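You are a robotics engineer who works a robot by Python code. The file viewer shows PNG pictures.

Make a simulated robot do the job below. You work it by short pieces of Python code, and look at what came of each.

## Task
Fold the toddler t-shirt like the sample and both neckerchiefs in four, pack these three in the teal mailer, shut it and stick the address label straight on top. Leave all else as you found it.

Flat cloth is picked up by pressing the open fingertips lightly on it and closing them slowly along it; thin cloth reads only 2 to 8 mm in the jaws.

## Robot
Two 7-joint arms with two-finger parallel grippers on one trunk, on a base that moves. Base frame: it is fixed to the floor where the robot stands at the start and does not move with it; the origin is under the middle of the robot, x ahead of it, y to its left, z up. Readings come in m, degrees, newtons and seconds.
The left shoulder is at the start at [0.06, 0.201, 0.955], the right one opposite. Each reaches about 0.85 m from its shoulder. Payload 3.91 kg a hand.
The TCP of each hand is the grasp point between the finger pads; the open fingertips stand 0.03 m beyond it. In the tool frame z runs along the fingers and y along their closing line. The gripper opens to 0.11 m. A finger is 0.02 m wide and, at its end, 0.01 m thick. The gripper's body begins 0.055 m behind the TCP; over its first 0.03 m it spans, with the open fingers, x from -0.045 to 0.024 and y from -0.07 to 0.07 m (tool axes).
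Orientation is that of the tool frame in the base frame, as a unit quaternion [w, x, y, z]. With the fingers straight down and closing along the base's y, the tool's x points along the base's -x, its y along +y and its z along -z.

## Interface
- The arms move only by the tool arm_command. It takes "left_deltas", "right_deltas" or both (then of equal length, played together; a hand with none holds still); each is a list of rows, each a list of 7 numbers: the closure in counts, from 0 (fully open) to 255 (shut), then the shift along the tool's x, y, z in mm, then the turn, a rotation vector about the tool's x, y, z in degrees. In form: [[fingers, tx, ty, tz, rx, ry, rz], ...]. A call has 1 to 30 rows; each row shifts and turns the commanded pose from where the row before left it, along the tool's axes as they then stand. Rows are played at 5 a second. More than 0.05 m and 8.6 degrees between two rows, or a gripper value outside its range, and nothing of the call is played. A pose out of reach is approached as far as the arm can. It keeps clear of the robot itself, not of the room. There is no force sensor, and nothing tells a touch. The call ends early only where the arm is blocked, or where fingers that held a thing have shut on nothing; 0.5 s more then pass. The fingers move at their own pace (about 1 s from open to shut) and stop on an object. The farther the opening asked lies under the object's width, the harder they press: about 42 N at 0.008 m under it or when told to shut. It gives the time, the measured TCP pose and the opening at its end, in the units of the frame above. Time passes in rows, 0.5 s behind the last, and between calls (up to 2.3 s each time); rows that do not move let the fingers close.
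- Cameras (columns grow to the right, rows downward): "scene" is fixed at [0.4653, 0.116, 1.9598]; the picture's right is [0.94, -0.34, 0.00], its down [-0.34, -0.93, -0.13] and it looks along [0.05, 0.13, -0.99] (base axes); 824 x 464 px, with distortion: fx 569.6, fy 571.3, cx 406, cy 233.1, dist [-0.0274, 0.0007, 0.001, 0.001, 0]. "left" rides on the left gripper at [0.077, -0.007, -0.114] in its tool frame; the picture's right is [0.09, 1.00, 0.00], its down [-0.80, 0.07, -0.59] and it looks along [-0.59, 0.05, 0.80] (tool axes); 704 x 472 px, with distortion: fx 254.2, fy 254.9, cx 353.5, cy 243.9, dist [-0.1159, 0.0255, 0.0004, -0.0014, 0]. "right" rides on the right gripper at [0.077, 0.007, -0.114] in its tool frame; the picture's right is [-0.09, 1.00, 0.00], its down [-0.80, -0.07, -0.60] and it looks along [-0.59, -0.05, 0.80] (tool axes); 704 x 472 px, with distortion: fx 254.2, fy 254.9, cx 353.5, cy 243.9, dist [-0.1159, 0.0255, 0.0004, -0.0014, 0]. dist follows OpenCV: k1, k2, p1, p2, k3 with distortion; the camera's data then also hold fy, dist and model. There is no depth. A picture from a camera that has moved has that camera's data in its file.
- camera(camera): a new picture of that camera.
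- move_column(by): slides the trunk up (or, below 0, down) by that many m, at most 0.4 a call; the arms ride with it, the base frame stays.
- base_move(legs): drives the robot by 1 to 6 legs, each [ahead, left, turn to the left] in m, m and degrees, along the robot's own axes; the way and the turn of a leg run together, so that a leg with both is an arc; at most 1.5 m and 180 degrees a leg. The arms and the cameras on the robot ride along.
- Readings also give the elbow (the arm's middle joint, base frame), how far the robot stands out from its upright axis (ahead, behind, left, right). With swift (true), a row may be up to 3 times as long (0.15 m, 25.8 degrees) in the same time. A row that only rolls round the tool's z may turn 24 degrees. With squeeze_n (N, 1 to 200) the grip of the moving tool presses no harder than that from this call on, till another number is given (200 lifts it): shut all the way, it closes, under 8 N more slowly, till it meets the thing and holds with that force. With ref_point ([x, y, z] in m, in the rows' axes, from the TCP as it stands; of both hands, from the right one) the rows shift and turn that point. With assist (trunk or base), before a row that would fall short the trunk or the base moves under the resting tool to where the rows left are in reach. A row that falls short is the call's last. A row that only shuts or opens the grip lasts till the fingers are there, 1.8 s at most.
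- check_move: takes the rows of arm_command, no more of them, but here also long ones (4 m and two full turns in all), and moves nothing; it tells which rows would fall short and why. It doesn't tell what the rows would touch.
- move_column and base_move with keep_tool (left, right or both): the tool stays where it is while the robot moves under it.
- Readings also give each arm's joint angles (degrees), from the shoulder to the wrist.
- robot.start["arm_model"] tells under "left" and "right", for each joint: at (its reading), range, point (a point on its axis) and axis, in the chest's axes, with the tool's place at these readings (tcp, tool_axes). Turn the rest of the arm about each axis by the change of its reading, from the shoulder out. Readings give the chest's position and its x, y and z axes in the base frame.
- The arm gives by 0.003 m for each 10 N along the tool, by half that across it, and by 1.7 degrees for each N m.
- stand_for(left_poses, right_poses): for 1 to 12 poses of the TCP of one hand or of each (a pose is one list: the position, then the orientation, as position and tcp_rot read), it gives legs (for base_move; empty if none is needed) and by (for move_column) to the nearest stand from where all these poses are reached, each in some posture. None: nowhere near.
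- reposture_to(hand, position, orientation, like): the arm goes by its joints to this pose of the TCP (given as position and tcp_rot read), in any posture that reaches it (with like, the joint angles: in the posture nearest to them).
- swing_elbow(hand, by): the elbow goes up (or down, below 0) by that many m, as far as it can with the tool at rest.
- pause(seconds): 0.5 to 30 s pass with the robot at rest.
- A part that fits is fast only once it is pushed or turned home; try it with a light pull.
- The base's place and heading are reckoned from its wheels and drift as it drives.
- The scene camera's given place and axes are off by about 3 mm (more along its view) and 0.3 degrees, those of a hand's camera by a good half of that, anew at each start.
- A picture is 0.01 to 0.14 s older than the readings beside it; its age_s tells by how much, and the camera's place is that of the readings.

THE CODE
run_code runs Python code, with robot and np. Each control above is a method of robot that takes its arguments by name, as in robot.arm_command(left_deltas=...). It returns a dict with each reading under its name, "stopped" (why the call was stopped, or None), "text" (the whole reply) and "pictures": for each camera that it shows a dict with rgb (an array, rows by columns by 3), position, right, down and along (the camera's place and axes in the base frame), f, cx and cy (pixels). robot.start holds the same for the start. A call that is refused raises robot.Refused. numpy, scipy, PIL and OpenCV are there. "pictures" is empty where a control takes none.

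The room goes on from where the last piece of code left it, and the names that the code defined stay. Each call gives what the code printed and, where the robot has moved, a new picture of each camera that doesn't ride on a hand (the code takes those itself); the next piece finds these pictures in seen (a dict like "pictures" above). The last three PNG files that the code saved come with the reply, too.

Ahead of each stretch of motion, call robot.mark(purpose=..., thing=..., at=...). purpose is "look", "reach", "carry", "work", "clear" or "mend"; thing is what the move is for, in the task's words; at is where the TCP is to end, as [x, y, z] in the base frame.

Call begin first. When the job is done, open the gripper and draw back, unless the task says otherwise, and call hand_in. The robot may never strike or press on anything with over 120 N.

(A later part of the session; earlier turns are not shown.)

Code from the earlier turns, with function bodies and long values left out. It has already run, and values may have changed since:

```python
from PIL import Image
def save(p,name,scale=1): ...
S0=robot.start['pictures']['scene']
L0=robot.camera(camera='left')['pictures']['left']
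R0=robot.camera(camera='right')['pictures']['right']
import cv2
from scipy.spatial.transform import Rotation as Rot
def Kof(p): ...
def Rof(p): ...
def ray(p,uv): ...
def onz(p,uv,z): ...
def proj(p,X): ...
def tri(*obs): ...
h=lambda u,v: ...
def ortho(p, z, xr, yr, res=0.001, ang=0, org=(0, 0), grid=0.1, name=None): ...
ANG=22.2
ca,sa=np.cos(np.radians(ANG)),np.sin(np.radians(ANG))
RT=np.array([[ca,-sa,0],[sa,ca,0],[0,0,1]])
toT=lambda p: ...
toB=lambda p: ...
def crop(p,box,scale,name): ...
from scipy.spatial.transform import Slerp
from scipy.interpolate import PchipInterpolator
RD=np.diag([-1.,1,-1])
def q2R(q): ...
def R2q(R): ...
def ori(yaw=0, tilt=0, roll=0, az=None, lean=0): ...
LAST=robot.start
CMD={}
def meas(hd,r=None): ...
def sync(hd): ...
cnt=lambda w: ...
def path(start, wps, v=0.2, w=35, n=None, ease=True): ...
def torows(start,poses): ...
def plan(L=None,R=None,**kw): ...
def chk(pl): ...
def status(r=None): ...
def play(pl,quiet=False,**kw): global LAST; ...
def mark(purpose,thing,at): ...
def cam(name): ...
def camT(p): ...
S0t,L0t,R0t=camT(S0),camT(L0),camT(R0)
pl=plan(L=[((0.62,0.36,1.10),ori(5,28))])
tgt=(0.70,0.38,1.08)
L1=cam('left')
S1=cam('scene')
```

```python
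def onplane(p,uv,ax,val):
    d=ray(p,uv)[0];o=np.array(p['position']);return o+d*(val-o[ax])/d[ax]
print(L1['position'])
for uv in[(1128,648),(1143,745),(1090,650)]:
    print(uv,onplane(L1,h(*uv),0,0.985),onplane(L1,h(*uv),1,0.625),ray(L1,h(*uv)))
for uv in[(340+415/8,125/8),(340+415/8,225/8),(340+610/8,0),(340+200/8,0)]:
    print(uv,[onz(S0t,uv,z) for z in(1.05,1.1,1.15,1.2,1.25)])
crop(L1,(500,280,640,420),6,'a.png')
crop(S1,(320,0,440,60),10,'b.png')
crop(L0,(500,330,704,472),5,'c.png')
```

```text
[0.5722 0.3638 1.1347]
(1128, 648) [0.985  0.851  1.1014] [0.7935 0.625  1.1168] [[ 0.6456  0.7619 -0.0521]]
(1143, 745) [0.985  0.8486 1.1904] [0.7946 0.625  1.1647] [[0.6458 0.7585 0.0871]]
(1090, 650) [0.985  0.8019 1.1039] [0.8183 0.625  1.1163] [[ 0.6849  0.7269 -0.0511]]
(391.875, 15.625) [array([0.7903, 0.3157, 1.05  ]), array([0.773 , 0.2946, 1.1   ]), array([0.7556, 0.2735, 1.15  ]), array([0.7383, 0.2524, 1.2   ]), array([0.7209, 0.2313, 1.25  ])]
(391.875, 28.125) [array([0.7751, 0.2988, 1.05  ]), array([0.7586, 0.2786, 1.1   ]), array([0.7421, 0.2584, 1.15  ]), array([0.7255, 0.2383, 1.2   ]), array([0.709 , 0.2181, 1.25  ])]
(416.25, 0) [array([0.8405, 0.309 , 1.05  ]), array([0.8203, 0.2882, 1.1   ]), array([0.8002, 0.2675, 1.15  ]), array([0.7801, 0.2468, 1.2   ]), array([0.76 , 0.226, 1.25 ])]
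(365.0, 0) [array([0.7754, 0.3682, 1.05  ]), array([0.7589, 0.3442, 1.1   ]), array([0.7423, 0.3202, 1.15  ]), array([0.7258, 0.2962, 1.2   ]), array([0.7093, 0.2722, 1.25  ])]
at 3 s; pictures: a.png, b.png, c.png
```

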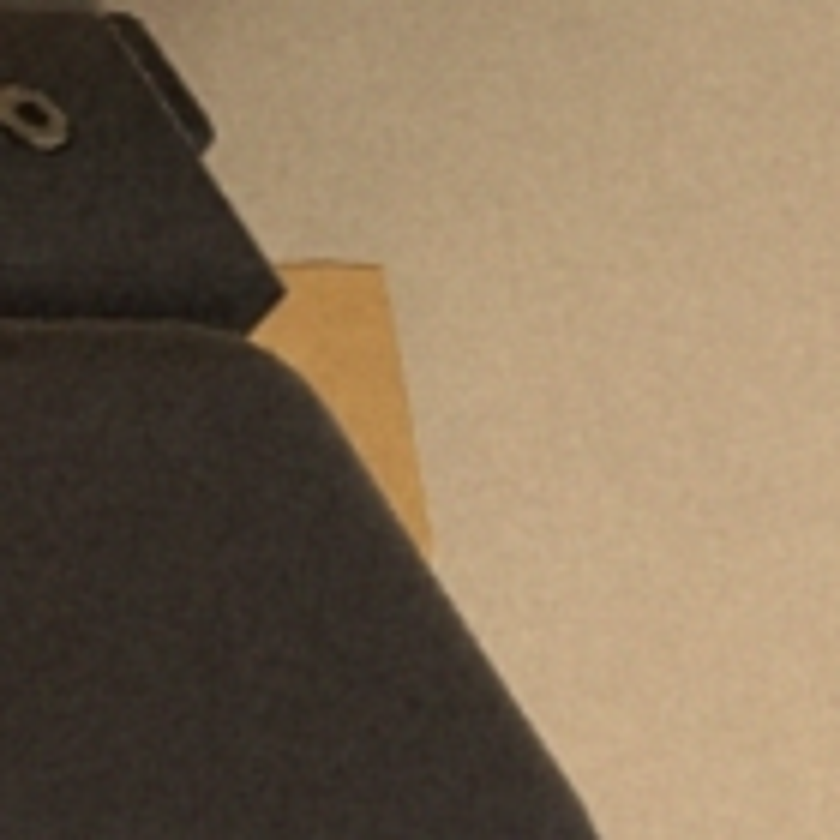

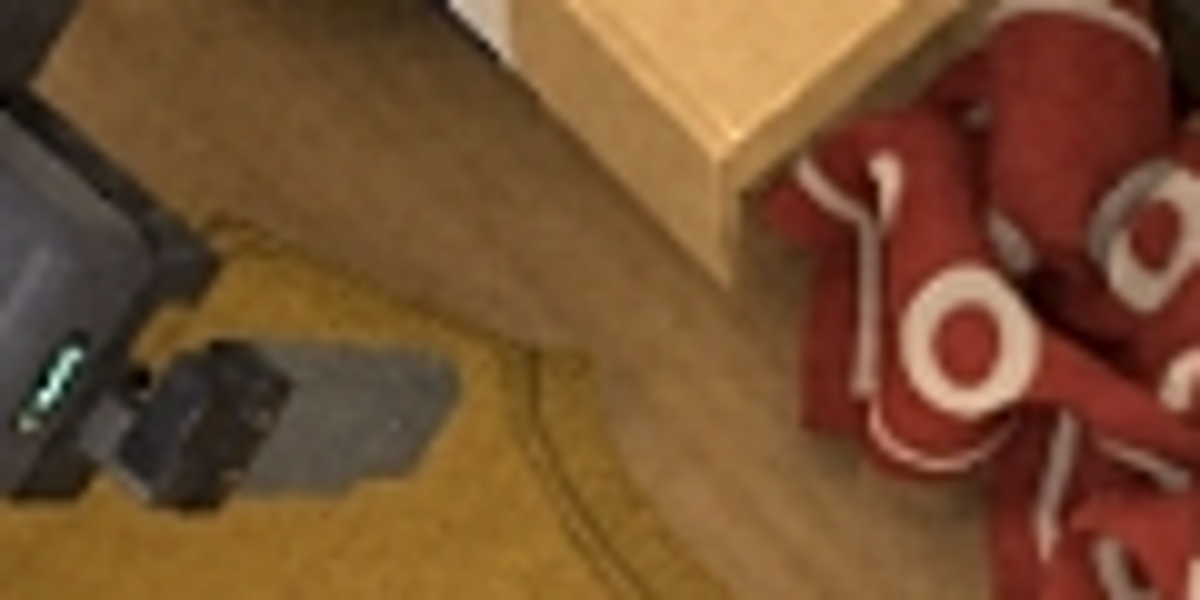

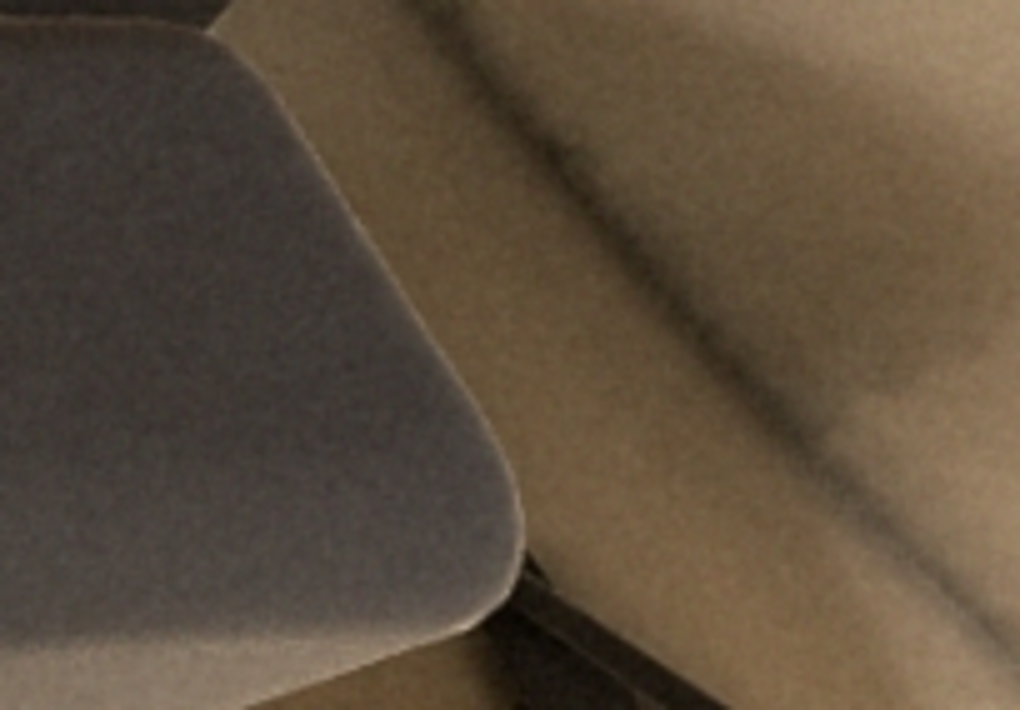

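```python
def leg_to(xT,yT,hT):
    x,y,hd=LAST['robot x, y, heading'];t=toB((xT,yT,0))
    th=np.radians(hT+ANG-hd);c,s=np.cos(np.radians(hd)),np.sin(np.radians(hd))
    d=np.array([[c,s],[-s,c]])@(t[:2]-[x,y])
    if abs(th)>1e-4:
        A=np.array([[np.sin(th),-(1-np.cos(th))],[1-np.cos(th),np.sin(th)]])/th;d=np.linalg.solve(A,d)
    return [float(d[0]),float(d[1]),float(np.degrees(th))]
lg=leg_to(0.13,0.16,0);print(lg)
mark('reach','the toddler t-shirt',CMD['left'][0])
LAST=robot.base_move(legs=[lg],keep_tool='left')
print(LAST['text']);status();sync('left');sync('right')
pl=plan(L=[((0.68,0.40,1.19),ori(3,40)),((0.72,0.42,1.30),ori(0,45))]);chk(pl)
```

```text
[0.09775170988448331, 0.18734613642501488, 22.099999999999998]
clock: 7.7
left_position: [0.5033, 0.6173, 1.0808]
left_tcp_rot: [0.276, -0.227, 0.932, 0.067]
left_width: 0.1101
left_joint angles: [-13.3, 16.6, 0.8, 81.1, -33.2, 56.9, 25.4]
left_elbow: [0.092, 0.531, 1.267]
right_position: [0.5726, 0.0914, 1.0776]
right_tcp_rot: [-0.001, -0.192, 0.981, 0.0]
right_width: 0.1101
right_joint angles: [-8.3, 10.4, -5.7, 78.0, -19.0, 92.4, 2.0]
right_elbow: [0.286, -0.036, 1.27]
trunk travel left (down, up): [-0.399, 0.191]
robot x, y, heading: [0.0616, 0.2016, 22.3]
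stands out: [0.6, 0.29, 0.36, 0.37]
chest position: [0.0608, 0.2034, 0.9549]
chest axes: [[0.9266, 0.3759, -0.0016], [-0.3759, 0.9267, 0.0002], [0.0016, 0.0004, 1.0]]
left T [0.6992 0.3814 1.0808] err mm [-0.8  1.4  0.8] rot 0.2 w 0.1101 elbow [0.2858 0.4569 1.267 ] q [-13.3, 16.6, 0.8, 81.1, -33.2, 56.9, 25.4]
right T [ 0.5647 -0.1317  1.0776] err mm [274.9 306.5  -0.2] rot 22.1 w 0.1101 elbow [ 0.2512 -0.1414  1.27  ] q [-8.3, 10.4, -5.7, 78.0, -19.0, 92.4, 2.0]
t 7.7 stopped None base [0.0616, 0.2016, 22.3] chest [0.0608, 0.2034, 0.9549]
rows [7] every row is in reach
at 8 s; pictures: scene
```

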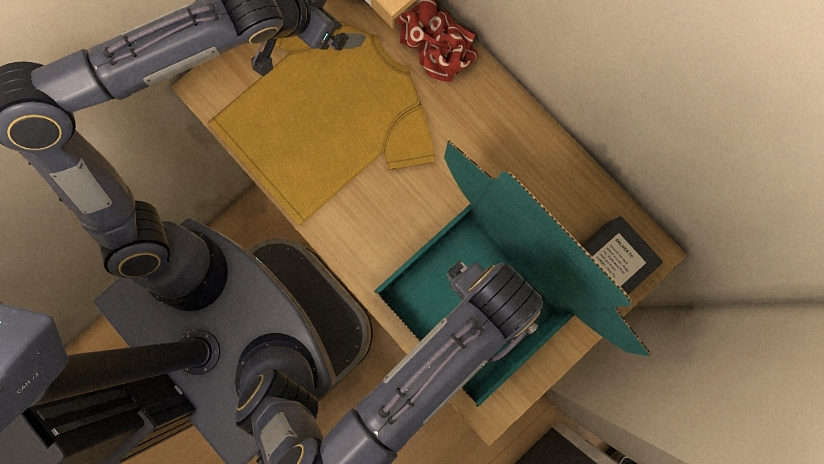

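```python
L2=cam('left');R2=cam('right');S2=cam('scene')
mark('look','the sample',(0.72,0.42,1.30))
play(pl)
L3=cam('left');S3=cam('scene')
save(L3,'l.png',2);save(R2,'r.png',2)
```

```text
left T [0.72   0.4203 1.3003] err mm [-0.   0.3  0.3] rot 0.1 w 0.1101 elbow [0.3245 0.4379 1.258 ] q [-15.3, 24.1, 4.3, 32.6, -29.2, 82.3, 3.4]
right T [ 0.5647 -0.1317  1.0776] err mm [0. 0. 0.] rot 0.0 w 0.1101 elbow [ 0.2512 -0.1414  1.27  ] q [-8.3, 10.4, -5.7, 78.0, -19.0, 92.4, 2.0]
t 10.0 stopped None base [0.0616, 0.2016, 22.3] chest [0.0608, 0.2035, 0.9549]
at 10 s; pictures: scene, l.png, r.png
```

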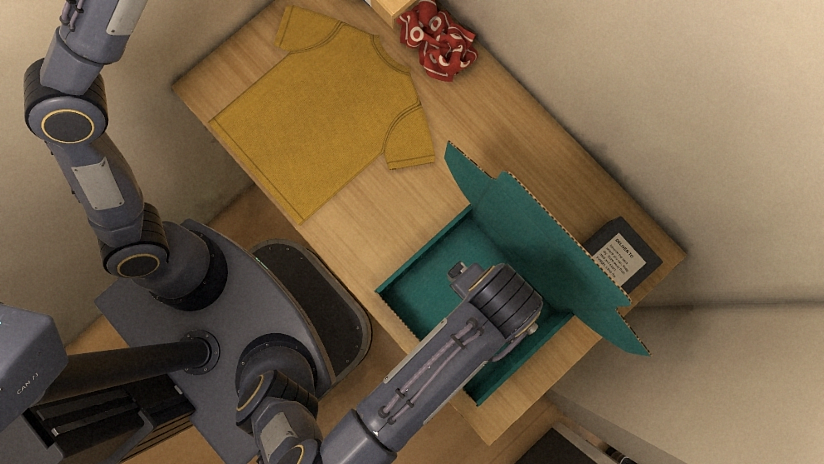

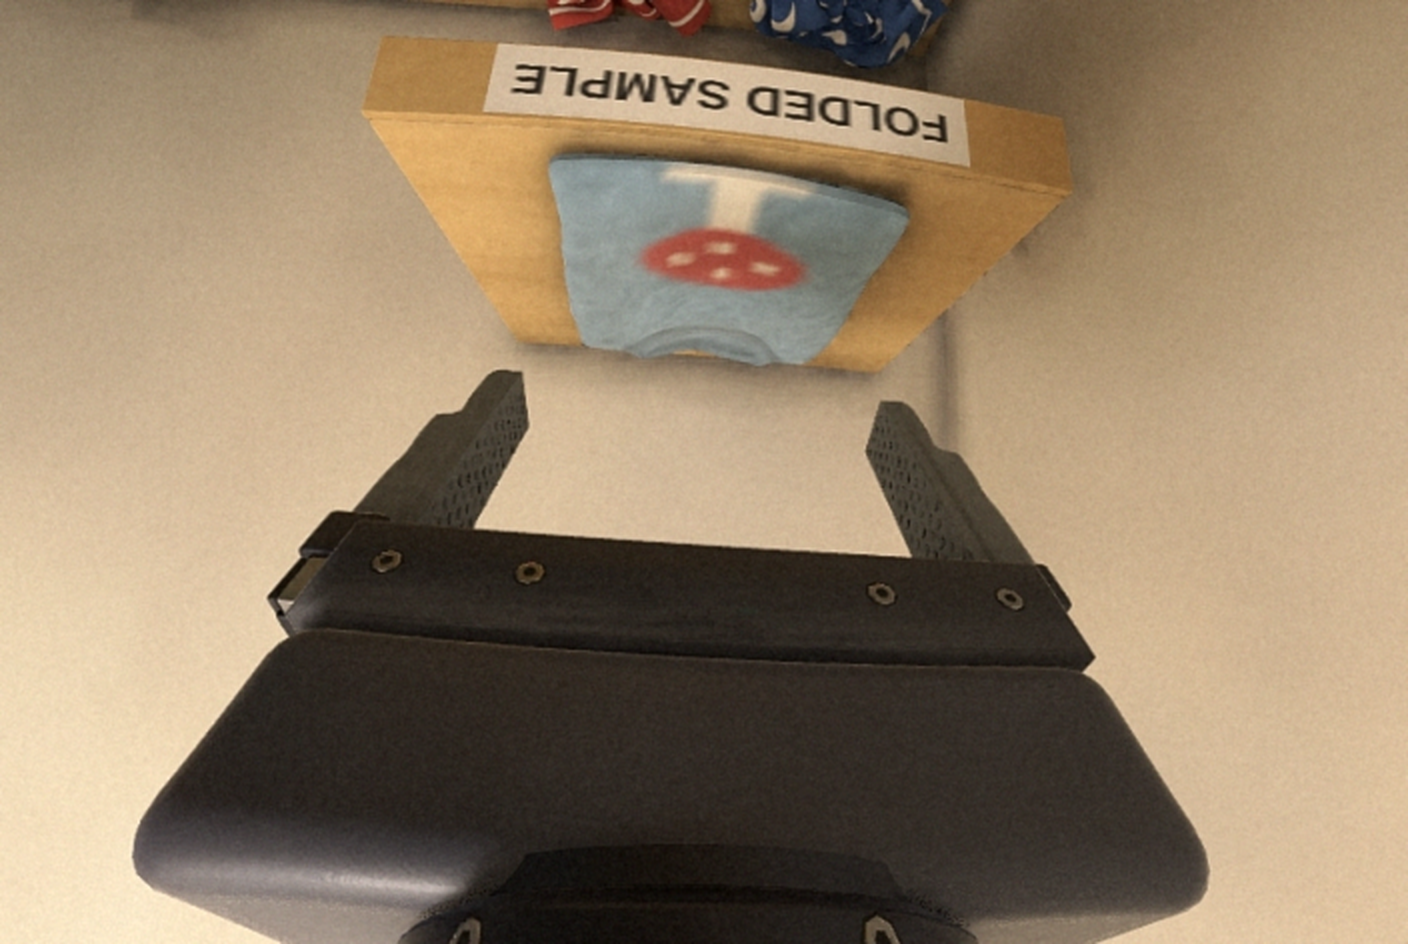

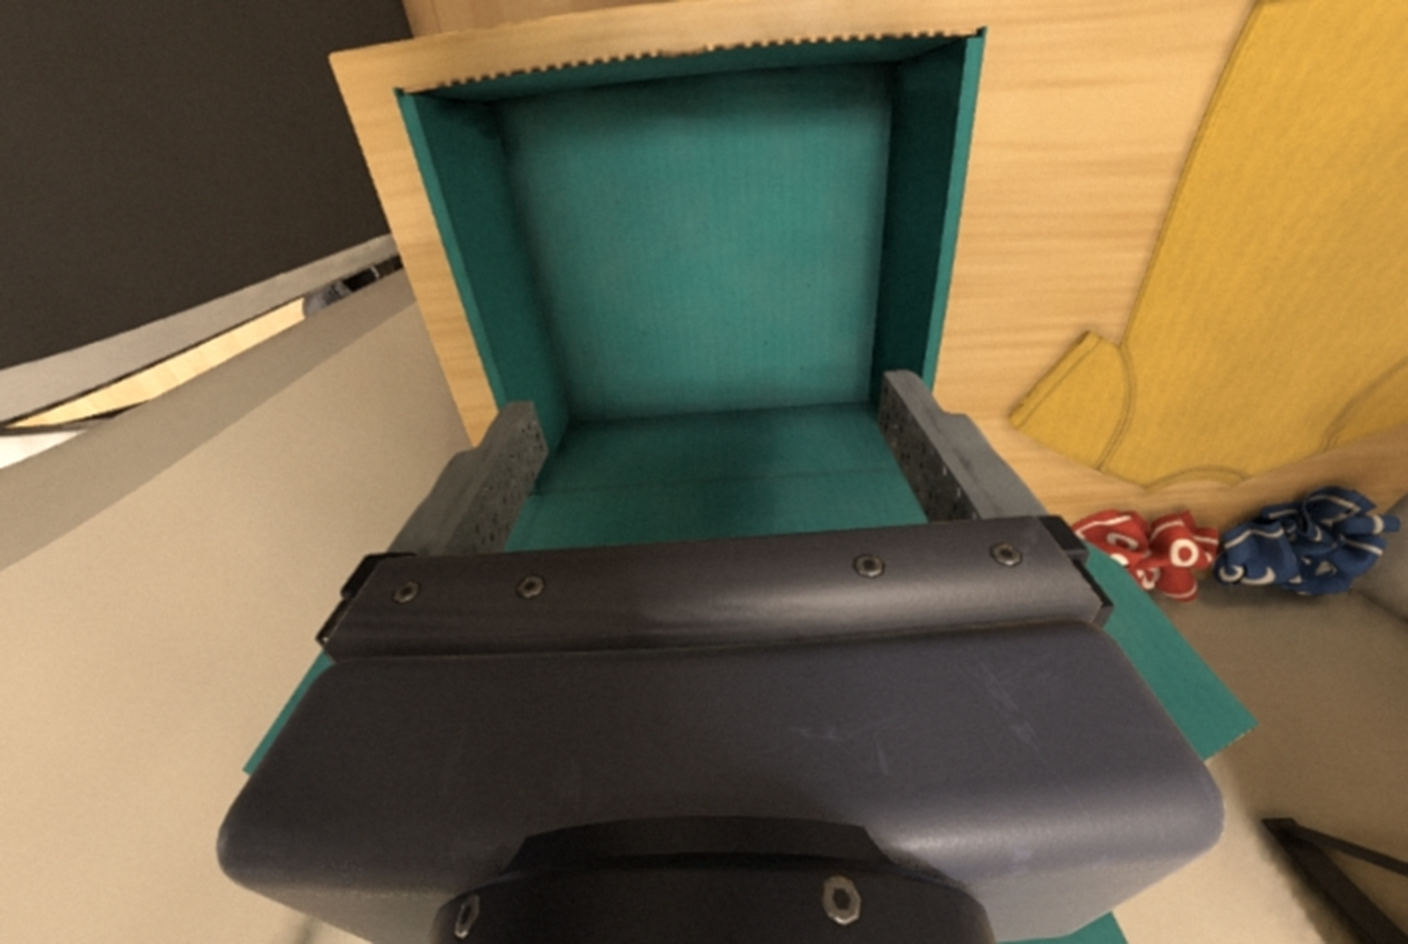

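```python
print('shelf front bottom L',tri((L1,h(1128,648)),(L3,h(1061,118))))
print('shelf top R',tri((S3,(391.9,15.2)),(L3,h(363,113))))
print('shelf bot R',tri((S3,(391.9,28.1)),(L3,h(383,37))))
for uv in [(520,343),(878,372)]: print(onplane(L3,h(*uv),0,0.98))
ortho(L3,1.175,(0.70,1.02),(0.22,0.62),res=0.0004,grid=0.05,name='a.png')
crop(L3,(255,60,475,200),6,'b.png')
ortho(S3,0.795,(0.38,1.02),(-0.02,0.66),res=0.0006,grid=0.05,name='c.png');
```

```text
shelf front bottom L (array([0.7516, 0.574 , 1.1204]), array([0.001, 0.001]))
shelf top R (array([0.7552, 0.2724, 1.1553]), array([0.001, 0.001]))
shelf bot R (array([0.7542, 0.2726, 1.1161]), array([0.001, 0.001]))
[0.98   0.2743 1.1578]
[0.98   0.5751 1.1564]
at 10 s; pictures: a.png, b.png, c.png
```

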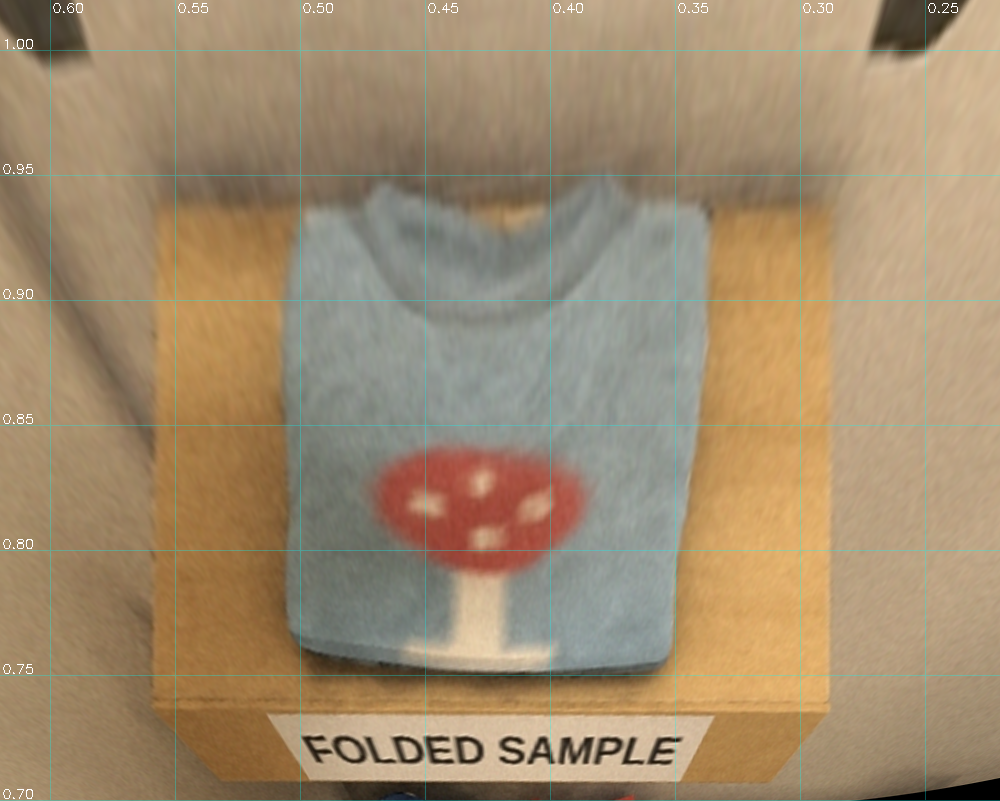

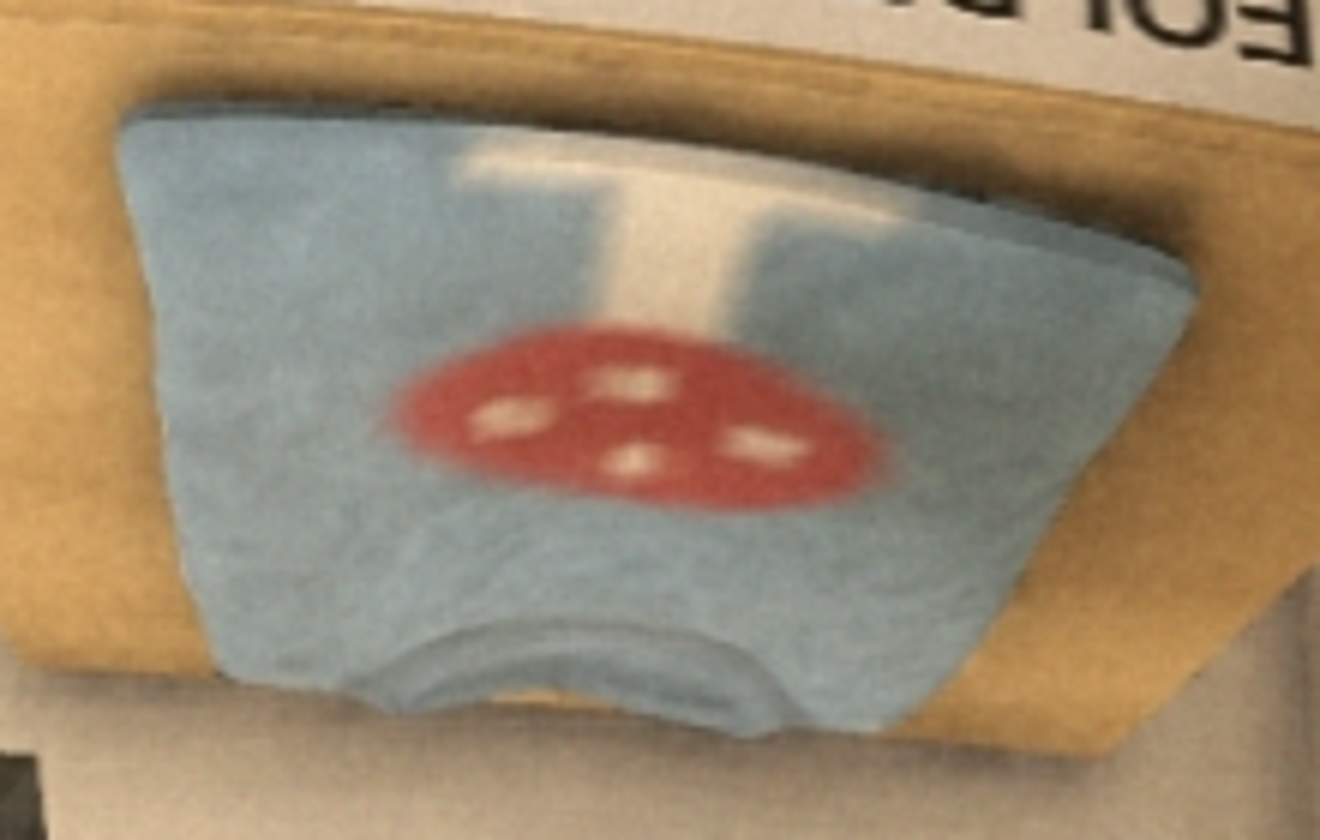

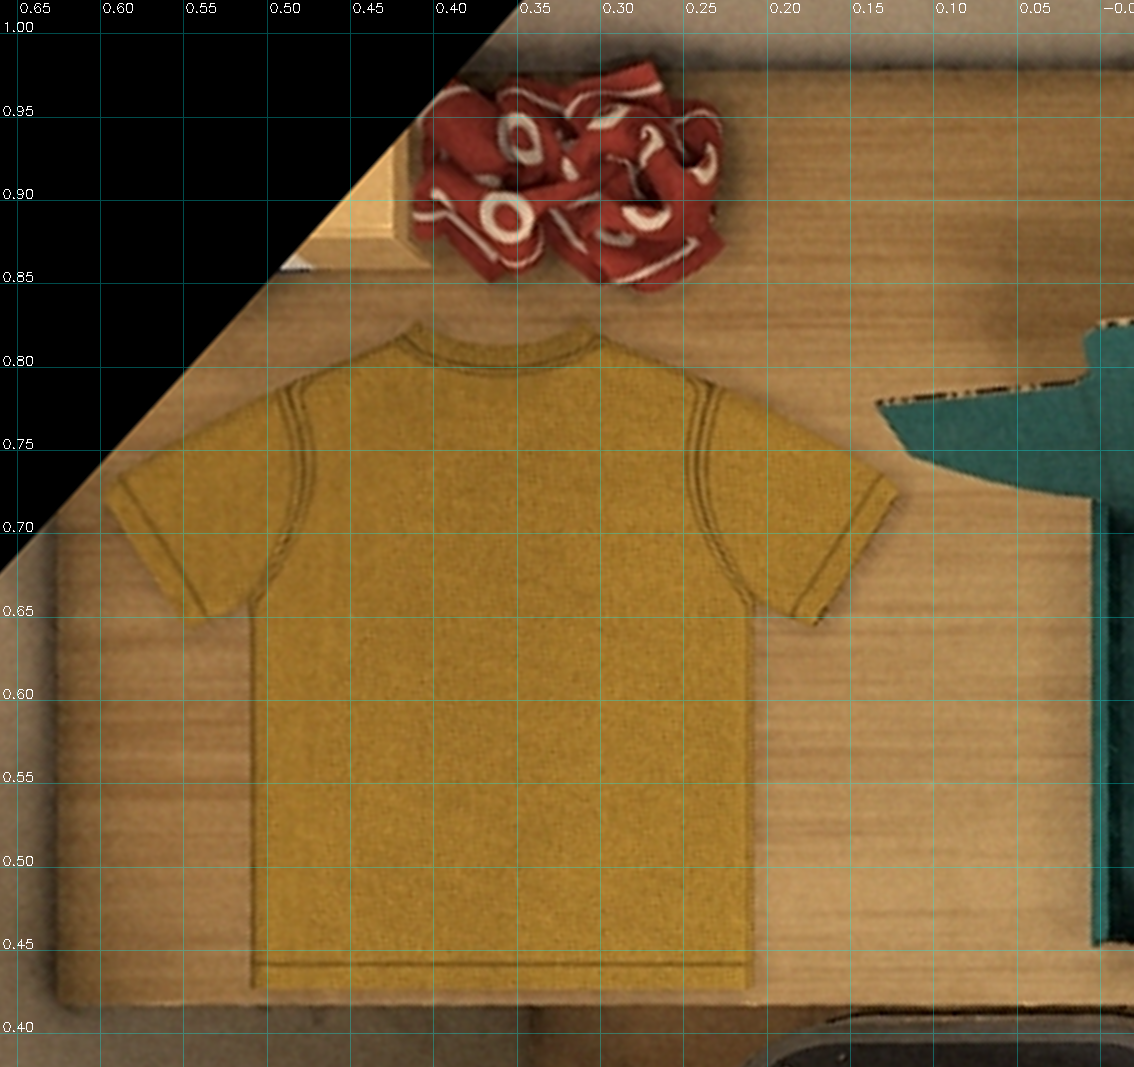

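```python
ims=[]
for p in (S3,L0t,L1,L2,R2,R0t):
    ims.append(ortho(p,0.795,(0.38,1.0),(-0.40,0.66),res=0.0015,grid=0.1))
Image.fromarray(np.vstack([np.hstack(ims[0:2]),np.hstack(ims[2:4]),np.hstack(ims[4:6])])).save('a.png')
```

```text
at 10 s; pictures: a.png
```

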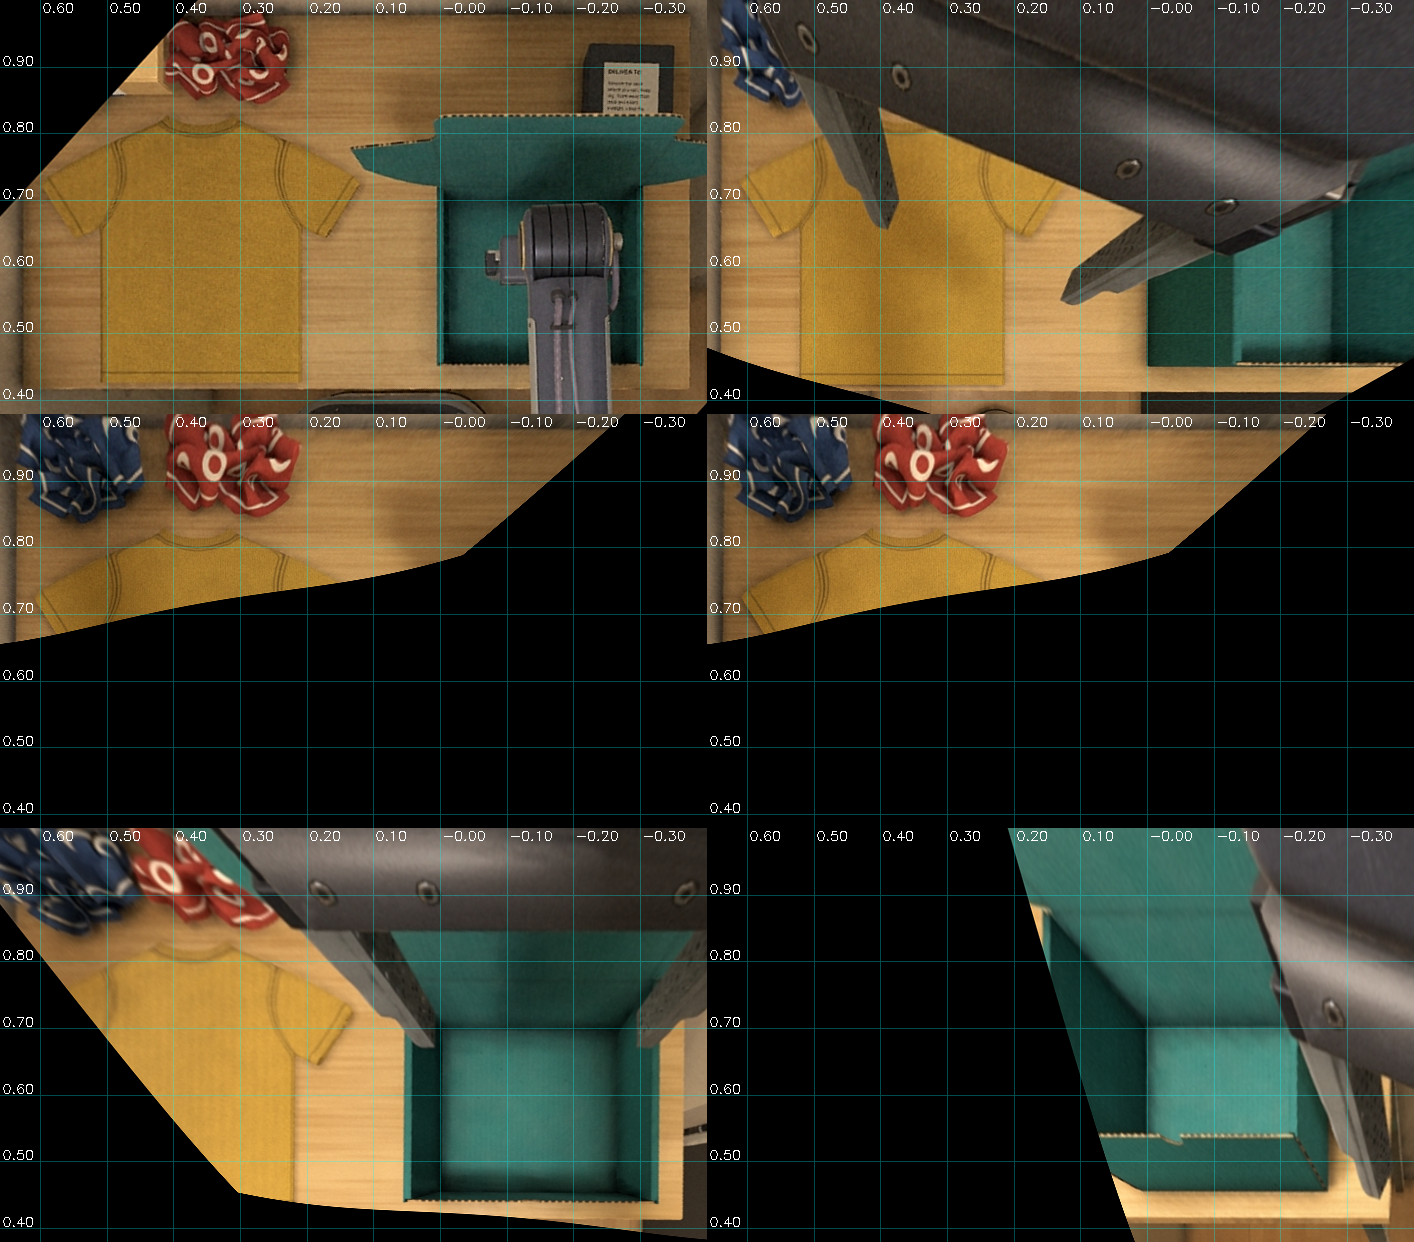

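```python
from scipy.optimize import least_squares
def patch(p,c,z,half,res=0.0005):
    im=ortho(p,z,(c[0]-half,c[0]+half-1e-9),(c[1]-half,c[1]+half-1e-9),res=res,grid=None).astype('f4')
    f=im[...,2]/(im.sum(-1)+1)*3+np.log(im.sum(-1)+10)*0.8
    return cv2.GaussianBlur(f,(0,0),2)-cv2.GaussianBlur(f,(0,0),14),im
def match(ref,p,c,z=0.795,half=0.022,srch=0.022,res=0.0005,guess=(0,0)):
    a,_=patch(ref,c,z,half);c2=(c[0]+guess[0],c[1]+guess[1]);b,imb=patch(p,c2,z,half+srch)
    m=cv2.matchTemplate(b,a,cv2.TM_CCOEFF_NORMED);_,mx,_,loc=cv2.minMaxLoc(m)
    d=np.array([srch-loc[1]*res,srch-loc[0]*res])+guess
    return d,mx
feats={'hemL':(0.435,0.503),'hemR':(0.435,0.215),'pitL':(0.658,0.512),'pitR':(0.658,0.206),'cuffLlo':(0.652,0.54),'cuffRlo':(0.652,0.177),'cuffLhi':(0.724,0.585),'cuffRhi':(0.724,0.131),'shL':(0.785,0.484),'shR':(0.785,0.238),'nkL':(0.813,0.413),'nkR':(0.813,0.307),'tabFR':(0.424,-0.368)}
views={'L0':(L0t,['hemR','pitL','pitR','cuffLlo','cuffRlo','cuffLhi','cuffRhi']),'L1':(L1,['cuffLhi','shL','shR','nkL','nkR']),'L2':(L2,['cuffLhi','shL','shR','nkL','nkR']),'R2':(R2,['pitR','cuffRlo','cuffRhi','shR','nkL','nkR','tabFR']),'R0':(R0t,['tabFR'])}
OBS=[]
for vn,(p,fs) in views.items():
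    for f in fs:
        d,mx=match(S3,p,feats[f]);print(vn,f,np.round(d*1000,1),round(mx,2))
        OBS.append((vn,f,proj(p,[feats[f][0]+d[0],feats[f][1]+d[1],0.795])[0],mx))
```

```text
L0 hemR [-3.  6.] 0.73
L0 pitL [ 1.5 11. ] 0.78
L0 pitR [0. 4.] 0.77
L0 cuffLlo [ 0.5 11. ] 0.62
L0 cuffRlo [-0.5  3.5] 0.63
L0 cuffLhi [  2.5 -20.5] 0.35
L0 cuffRhi [-19.   15.5] 0.45
L1 cuffLhi [-10.  -8.] 0.19
L1 shL [2. 7.] 0.82
L1 shR [0. 1.] 0.87
L1 nkL [2. 5.] 0.84
L1 nkR [1.  4.5] 0.8
L2 cuffLhi [-19.5 -16. ] 0.18
L2 shL [2.5 6.5] 0.85
L2 shR [0.  0.5] 0.88
L2 nkL [2.5 4.5] 0.82
L2 nkR [1.  3.5] 0.81
R2 pitR [ 0.5 11. ] 0.8
R2 cuffRlo [ 0.5 12.5] 0.74
R2 cuffRhi [ 1. 11.] 0.73
R2 shR [ 2.  11.5] 0.81
R2 nkL [ 2.5 11.5] 0.73
R2 nkR [ 3.  11.5] 0.76
R2 tabFR [-3.5 10. ] 0.86
R0 tabFR [-9.5 10.5] 0.74
at 10 s; pictures: none, as the robot has not moved
```

```python
def perturb(p,d):
    q=dict(p);R=Rof(p);Rn=R@Rot.from_rotvec(d[3:6]).as_matrix()
    q['position']=np.array(p['position'])+R@d[:3];q['right'],q['down'],q['along']=Rn.T
    return q
def fit():
    fn=list(feats)
    def res(x):
        ds,dl,dr=x[0:6],x[6:12],x[12:18];z=x[18];P=x[19:].reshape(-1,2);r=[]
        X={f:np.r_[P[i],z+(0 if f.startswith('tab') else 0.003)] for i,f in enumerate(fn)}
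        Sp=perturb(S3,ds)
        for f in fn: r+=list((proj(Sp,X[f])[0]-proj(S3,[*feats[f],0.795])[0])/0.3)
        for vn,f,uv,mx in OBS:
            if mx<0.6: continue
            p=perturb(views[vn][0],dl if vn[0]=='L' else dr);r+=list((proj(p,X[f])[0]-uv)/0.6)
        r+=list(ds[:3]/[.003,.003,.005])+list(ds[3:]/np.radians(.3))
        for d in(dl,dr): r+=list(d[:3]/[.002,.002,.003])+list(d[3:]/np.radians(.2))
        return np.array(r)
    x0=np.r_[np.zeros(18),0.795,np.array([feats[f] for f in fn]).ravel()]
    s=least_squares(res,x0,loss='soft_l1',x_scale=0.001);C=np.linalg.inv(s.jac.T@s.jac)
    print('z',s.x[18],np.sqrt(C[18,18]),'cost',s.cost)
    for i in range(3): print(s.x[6*i:6*i+3]*1000,np.degrees(s.x[6*i+3:6*i+6]))
    print({f:np.round((s.x[19:].reshape(-1,2)[i]-feats[f])*1000,1) for i,f in enumerate(fn)})
    return s.x
X=fit()
```

```text
z 0.7956757626109108 0.002904890534018685 cost 11.964412556234546
[-0.905  -0.6411 -3.0182] [ 0.2006 -0.3348  0.4429]
[ 1.8947 -0.4022  2.5353] [-0.0153  0.0717  0.182 ]
[-0.417  -0.3346 -1.6413] [ 0.0349 -0.0867  0.0607]
{'hemL': array([ 0.2, 11.2]), 'hemR': array([-1.3,  9.9]), 'pitL': array([0.8, 9.6]), 'pitR': array([-1.6,  7.9]), 'cuffLlo': array([0.8, 9.7]), 'cuffRlo': array([-1.9,  8.2]), 'cuffLhi': array([1.6, 9.4]), 'cuffRhi': array([-2.2,  7.6]), 'shL': array([1. , 8.3]), 'shR': array([-1.6,  6.6]), 'nkL': array([0.4, 7.4]), 'nkR': array([-0.7,  7.6]), 'tabFR': array([-5.8,  9.4])}
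at 10 s; pictures: none, as the robot has not moved
```

```python
CAL={'scene':X[0:6].copy(),'left':X[6:12].copy(),'right':X[12:18].copy()}
_cam=cam
def cam(name):
    p=perturb(_cam(name),CAL[name]);p['name']=name;return p
S0c,S3c,S2c,S1c=[perturb(p,CAL['scene']) for p in(S0t,S3,S2,S1)]
L0c,L1c,L2c,L3c=[perturb(p,CAL['left']) for p in(L0t,L1,L2,L3)]
R0c,R2c=[perturb(p,CAL['right']) for p in(R0t,R2)]
ZT=0.796
b4=lambda u,v:(360+u/4-.375,120+v/4-.375)
print('L wing tip',tri((S0c,b4(355,85)),(R2c,h(1257,722))))
print('box FL',tri((S0c,b4(60,686)),(R2c,h(985,27)),(L0c,h(196,364))))
print('box FR',tri((S0c,b4(470,1145)),(R2c,h(396,89)),(R0c,h(1043,404))))
print('box FL bottom',onz(L0c,h(310,308),ZT),'FR bottom',onz(R0c,h(977,348),ZT),'FL bottom',onz(R0c,h(1332,197),ZT))
print('wall L',onz(L2c,h(1215,0),ZT),onz(L2c,h(950,305),ZT),onz(L0c,h(1283,0),ZT),onz(L0c,h(1150,500),ZT))
print('wall corner',onplane(L3c,h(945,400),0,0.983),onplane(L1c,h(922,390),0,0.983))
print('wall back',onz(L2c,h(0,230),ZT),onz(L2c,h(480,290),ZT))
ortho(S3c,ZT+0.002,(0.38,1.02),(-0.02,0.66),res=0.0006,grid=0.05,name='c.png');
crop(S0,(215,50,335,190),7,'a.png');crop(S3,(430,240,570,380),7,'b.png')
```

```text
L wing tip (array([0.6964, 0.0868, 1.102 ]), array([0.0012, 0.0012]))
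box FL (array([0.452 , 0.0065, 0.9003]), array([0.0012, 0.0013, 0.0009]))
box FR (array([ 0.45  , -0.2713,  0.9051]), array([0.0009, 0.0008, 0.0002]))
box FL bottom [0.4539 0.0073 0.796 ] FR bottom [ 0.4557 -0.2694  0.796 ] FL bottom [0.4557 0.008  0.796 ]
wall L [0.6601 0.6401 0.796 ] [0.9093 0.6421 0.796 ] [0.4737 0.6394 0.796 ] [0.8403 0.6448 0.796 ]
wall corner [0.983  0.6394 1.1746] [0.983  0.6457 0.8466]
wall back [ 0.9825 -0.2405  0.796 ] [0.9874 0.1945 0.796 ]
at 10 s; pictures: c.png, a.png, b.png
```

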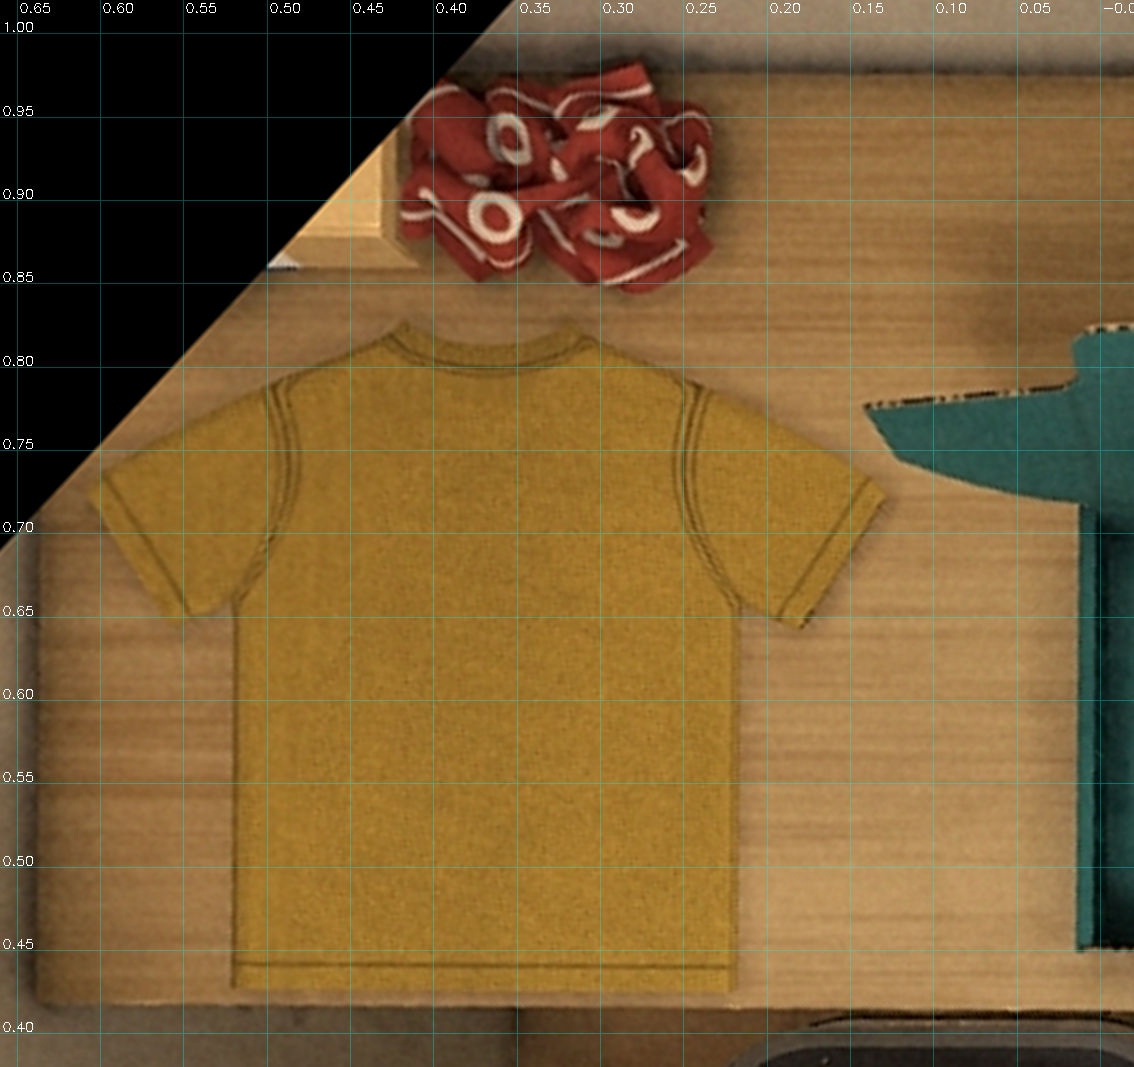

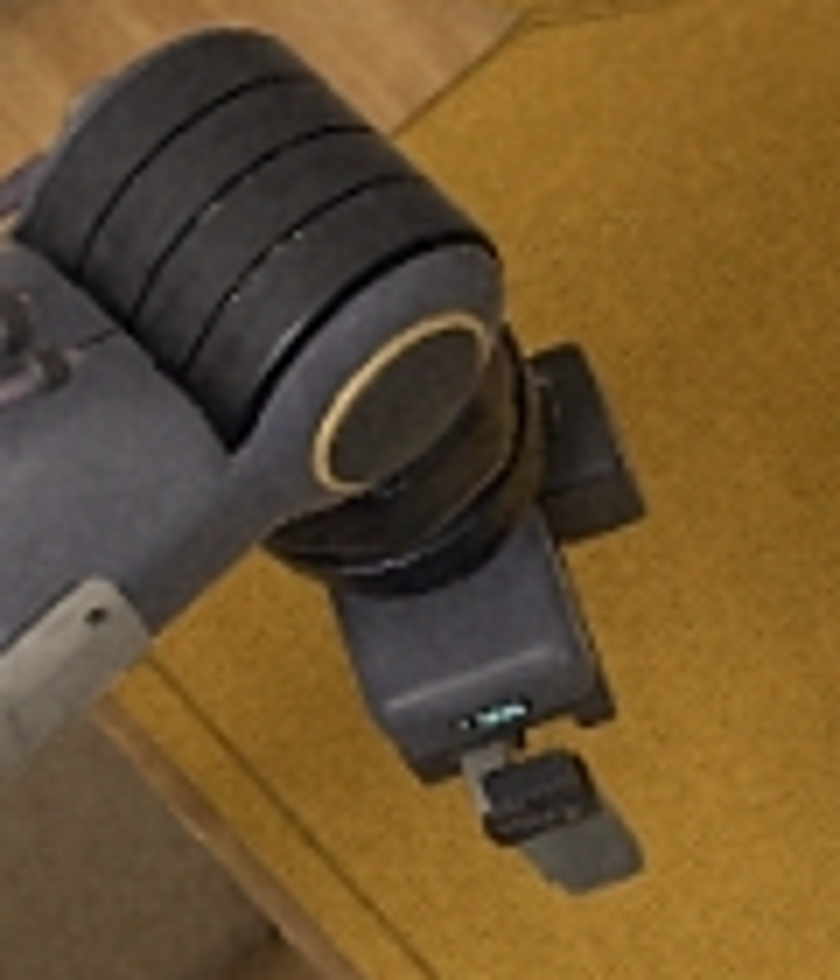

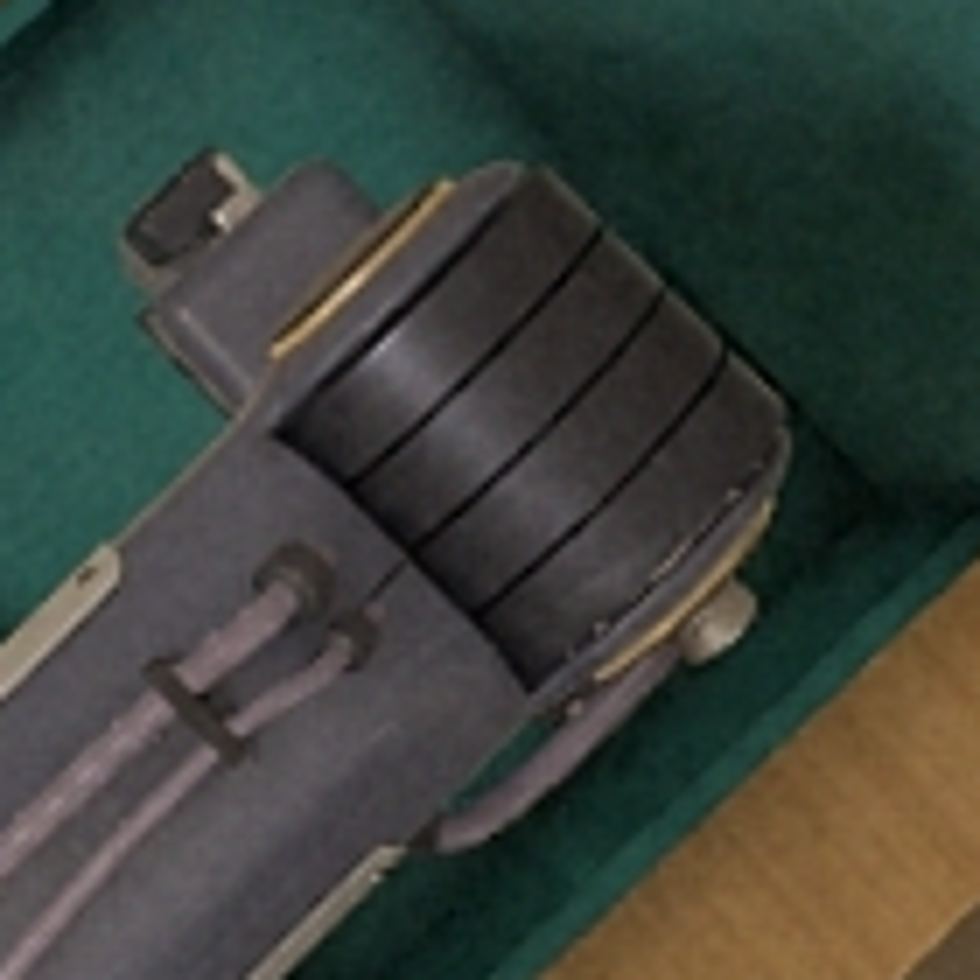

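```python
TIP=0.03
def tcp(tip,R): return np.array(tip,float)-R[:,2]*TIP
RLa=ori(0,8);RRa=ori(0,0)
pL=tcp((0.705,0.157,ZT+0.035),RLa);pR=tcp((0.443,0.231,ZT+0.035),RRa)
pl=plan(L=[((0.655,0.37,1.17),ori(0,28),0.08),((0.66,0.23,0.98),ori(0,14),0.05),(pL,RLa,0.042)],
        R=[((0.49,0.08,1.01),ori(0,0),0.07),(pR,RRa,0.036)],v=0.22)
chk(pl)
```

```text
rows [14, 14] every row is in reach
at 10 s; pictures: scene
```

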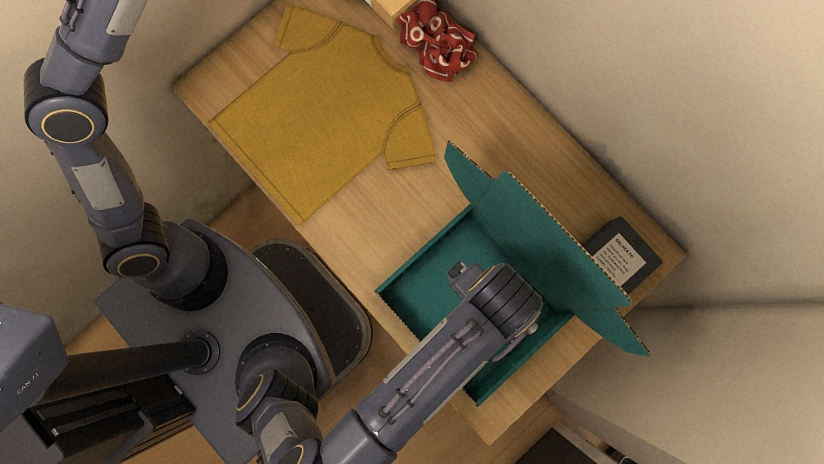

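```python
mark('reach','the toddler t-shirt',pL)
play(pl)
L4=cam('left');R4=cam('right')
save(L4,'l.png',2);save(R4,'r.png',2)
```

```text
left T [0.7006 0.1578 0.8604] err mm [-0.3  0.8 -0.3] rot 0.2 w 0.0422 elbow [0.4394 0.3305 1.183 ] q [-24.3, 53.3, 3.1, 69.9, -27.8, 61.4, 39.6]
right T [0.4425 0.2317 0.861 ] err mm [-0.5  0.7  0. ] rot 0.2 w 0.0352 elbow [0.3425 0.0028 1.255 ] q [-42.6, 37.6, 8.8, 107.9, -22.9, 53.1, 67.1]
t 14.3 stopped None base [0.0616, 0.2016, 22.3] chest [0.0611, 0.2038, 0.9549]
at 14 s; pictures: scene, l.png, r.png
```

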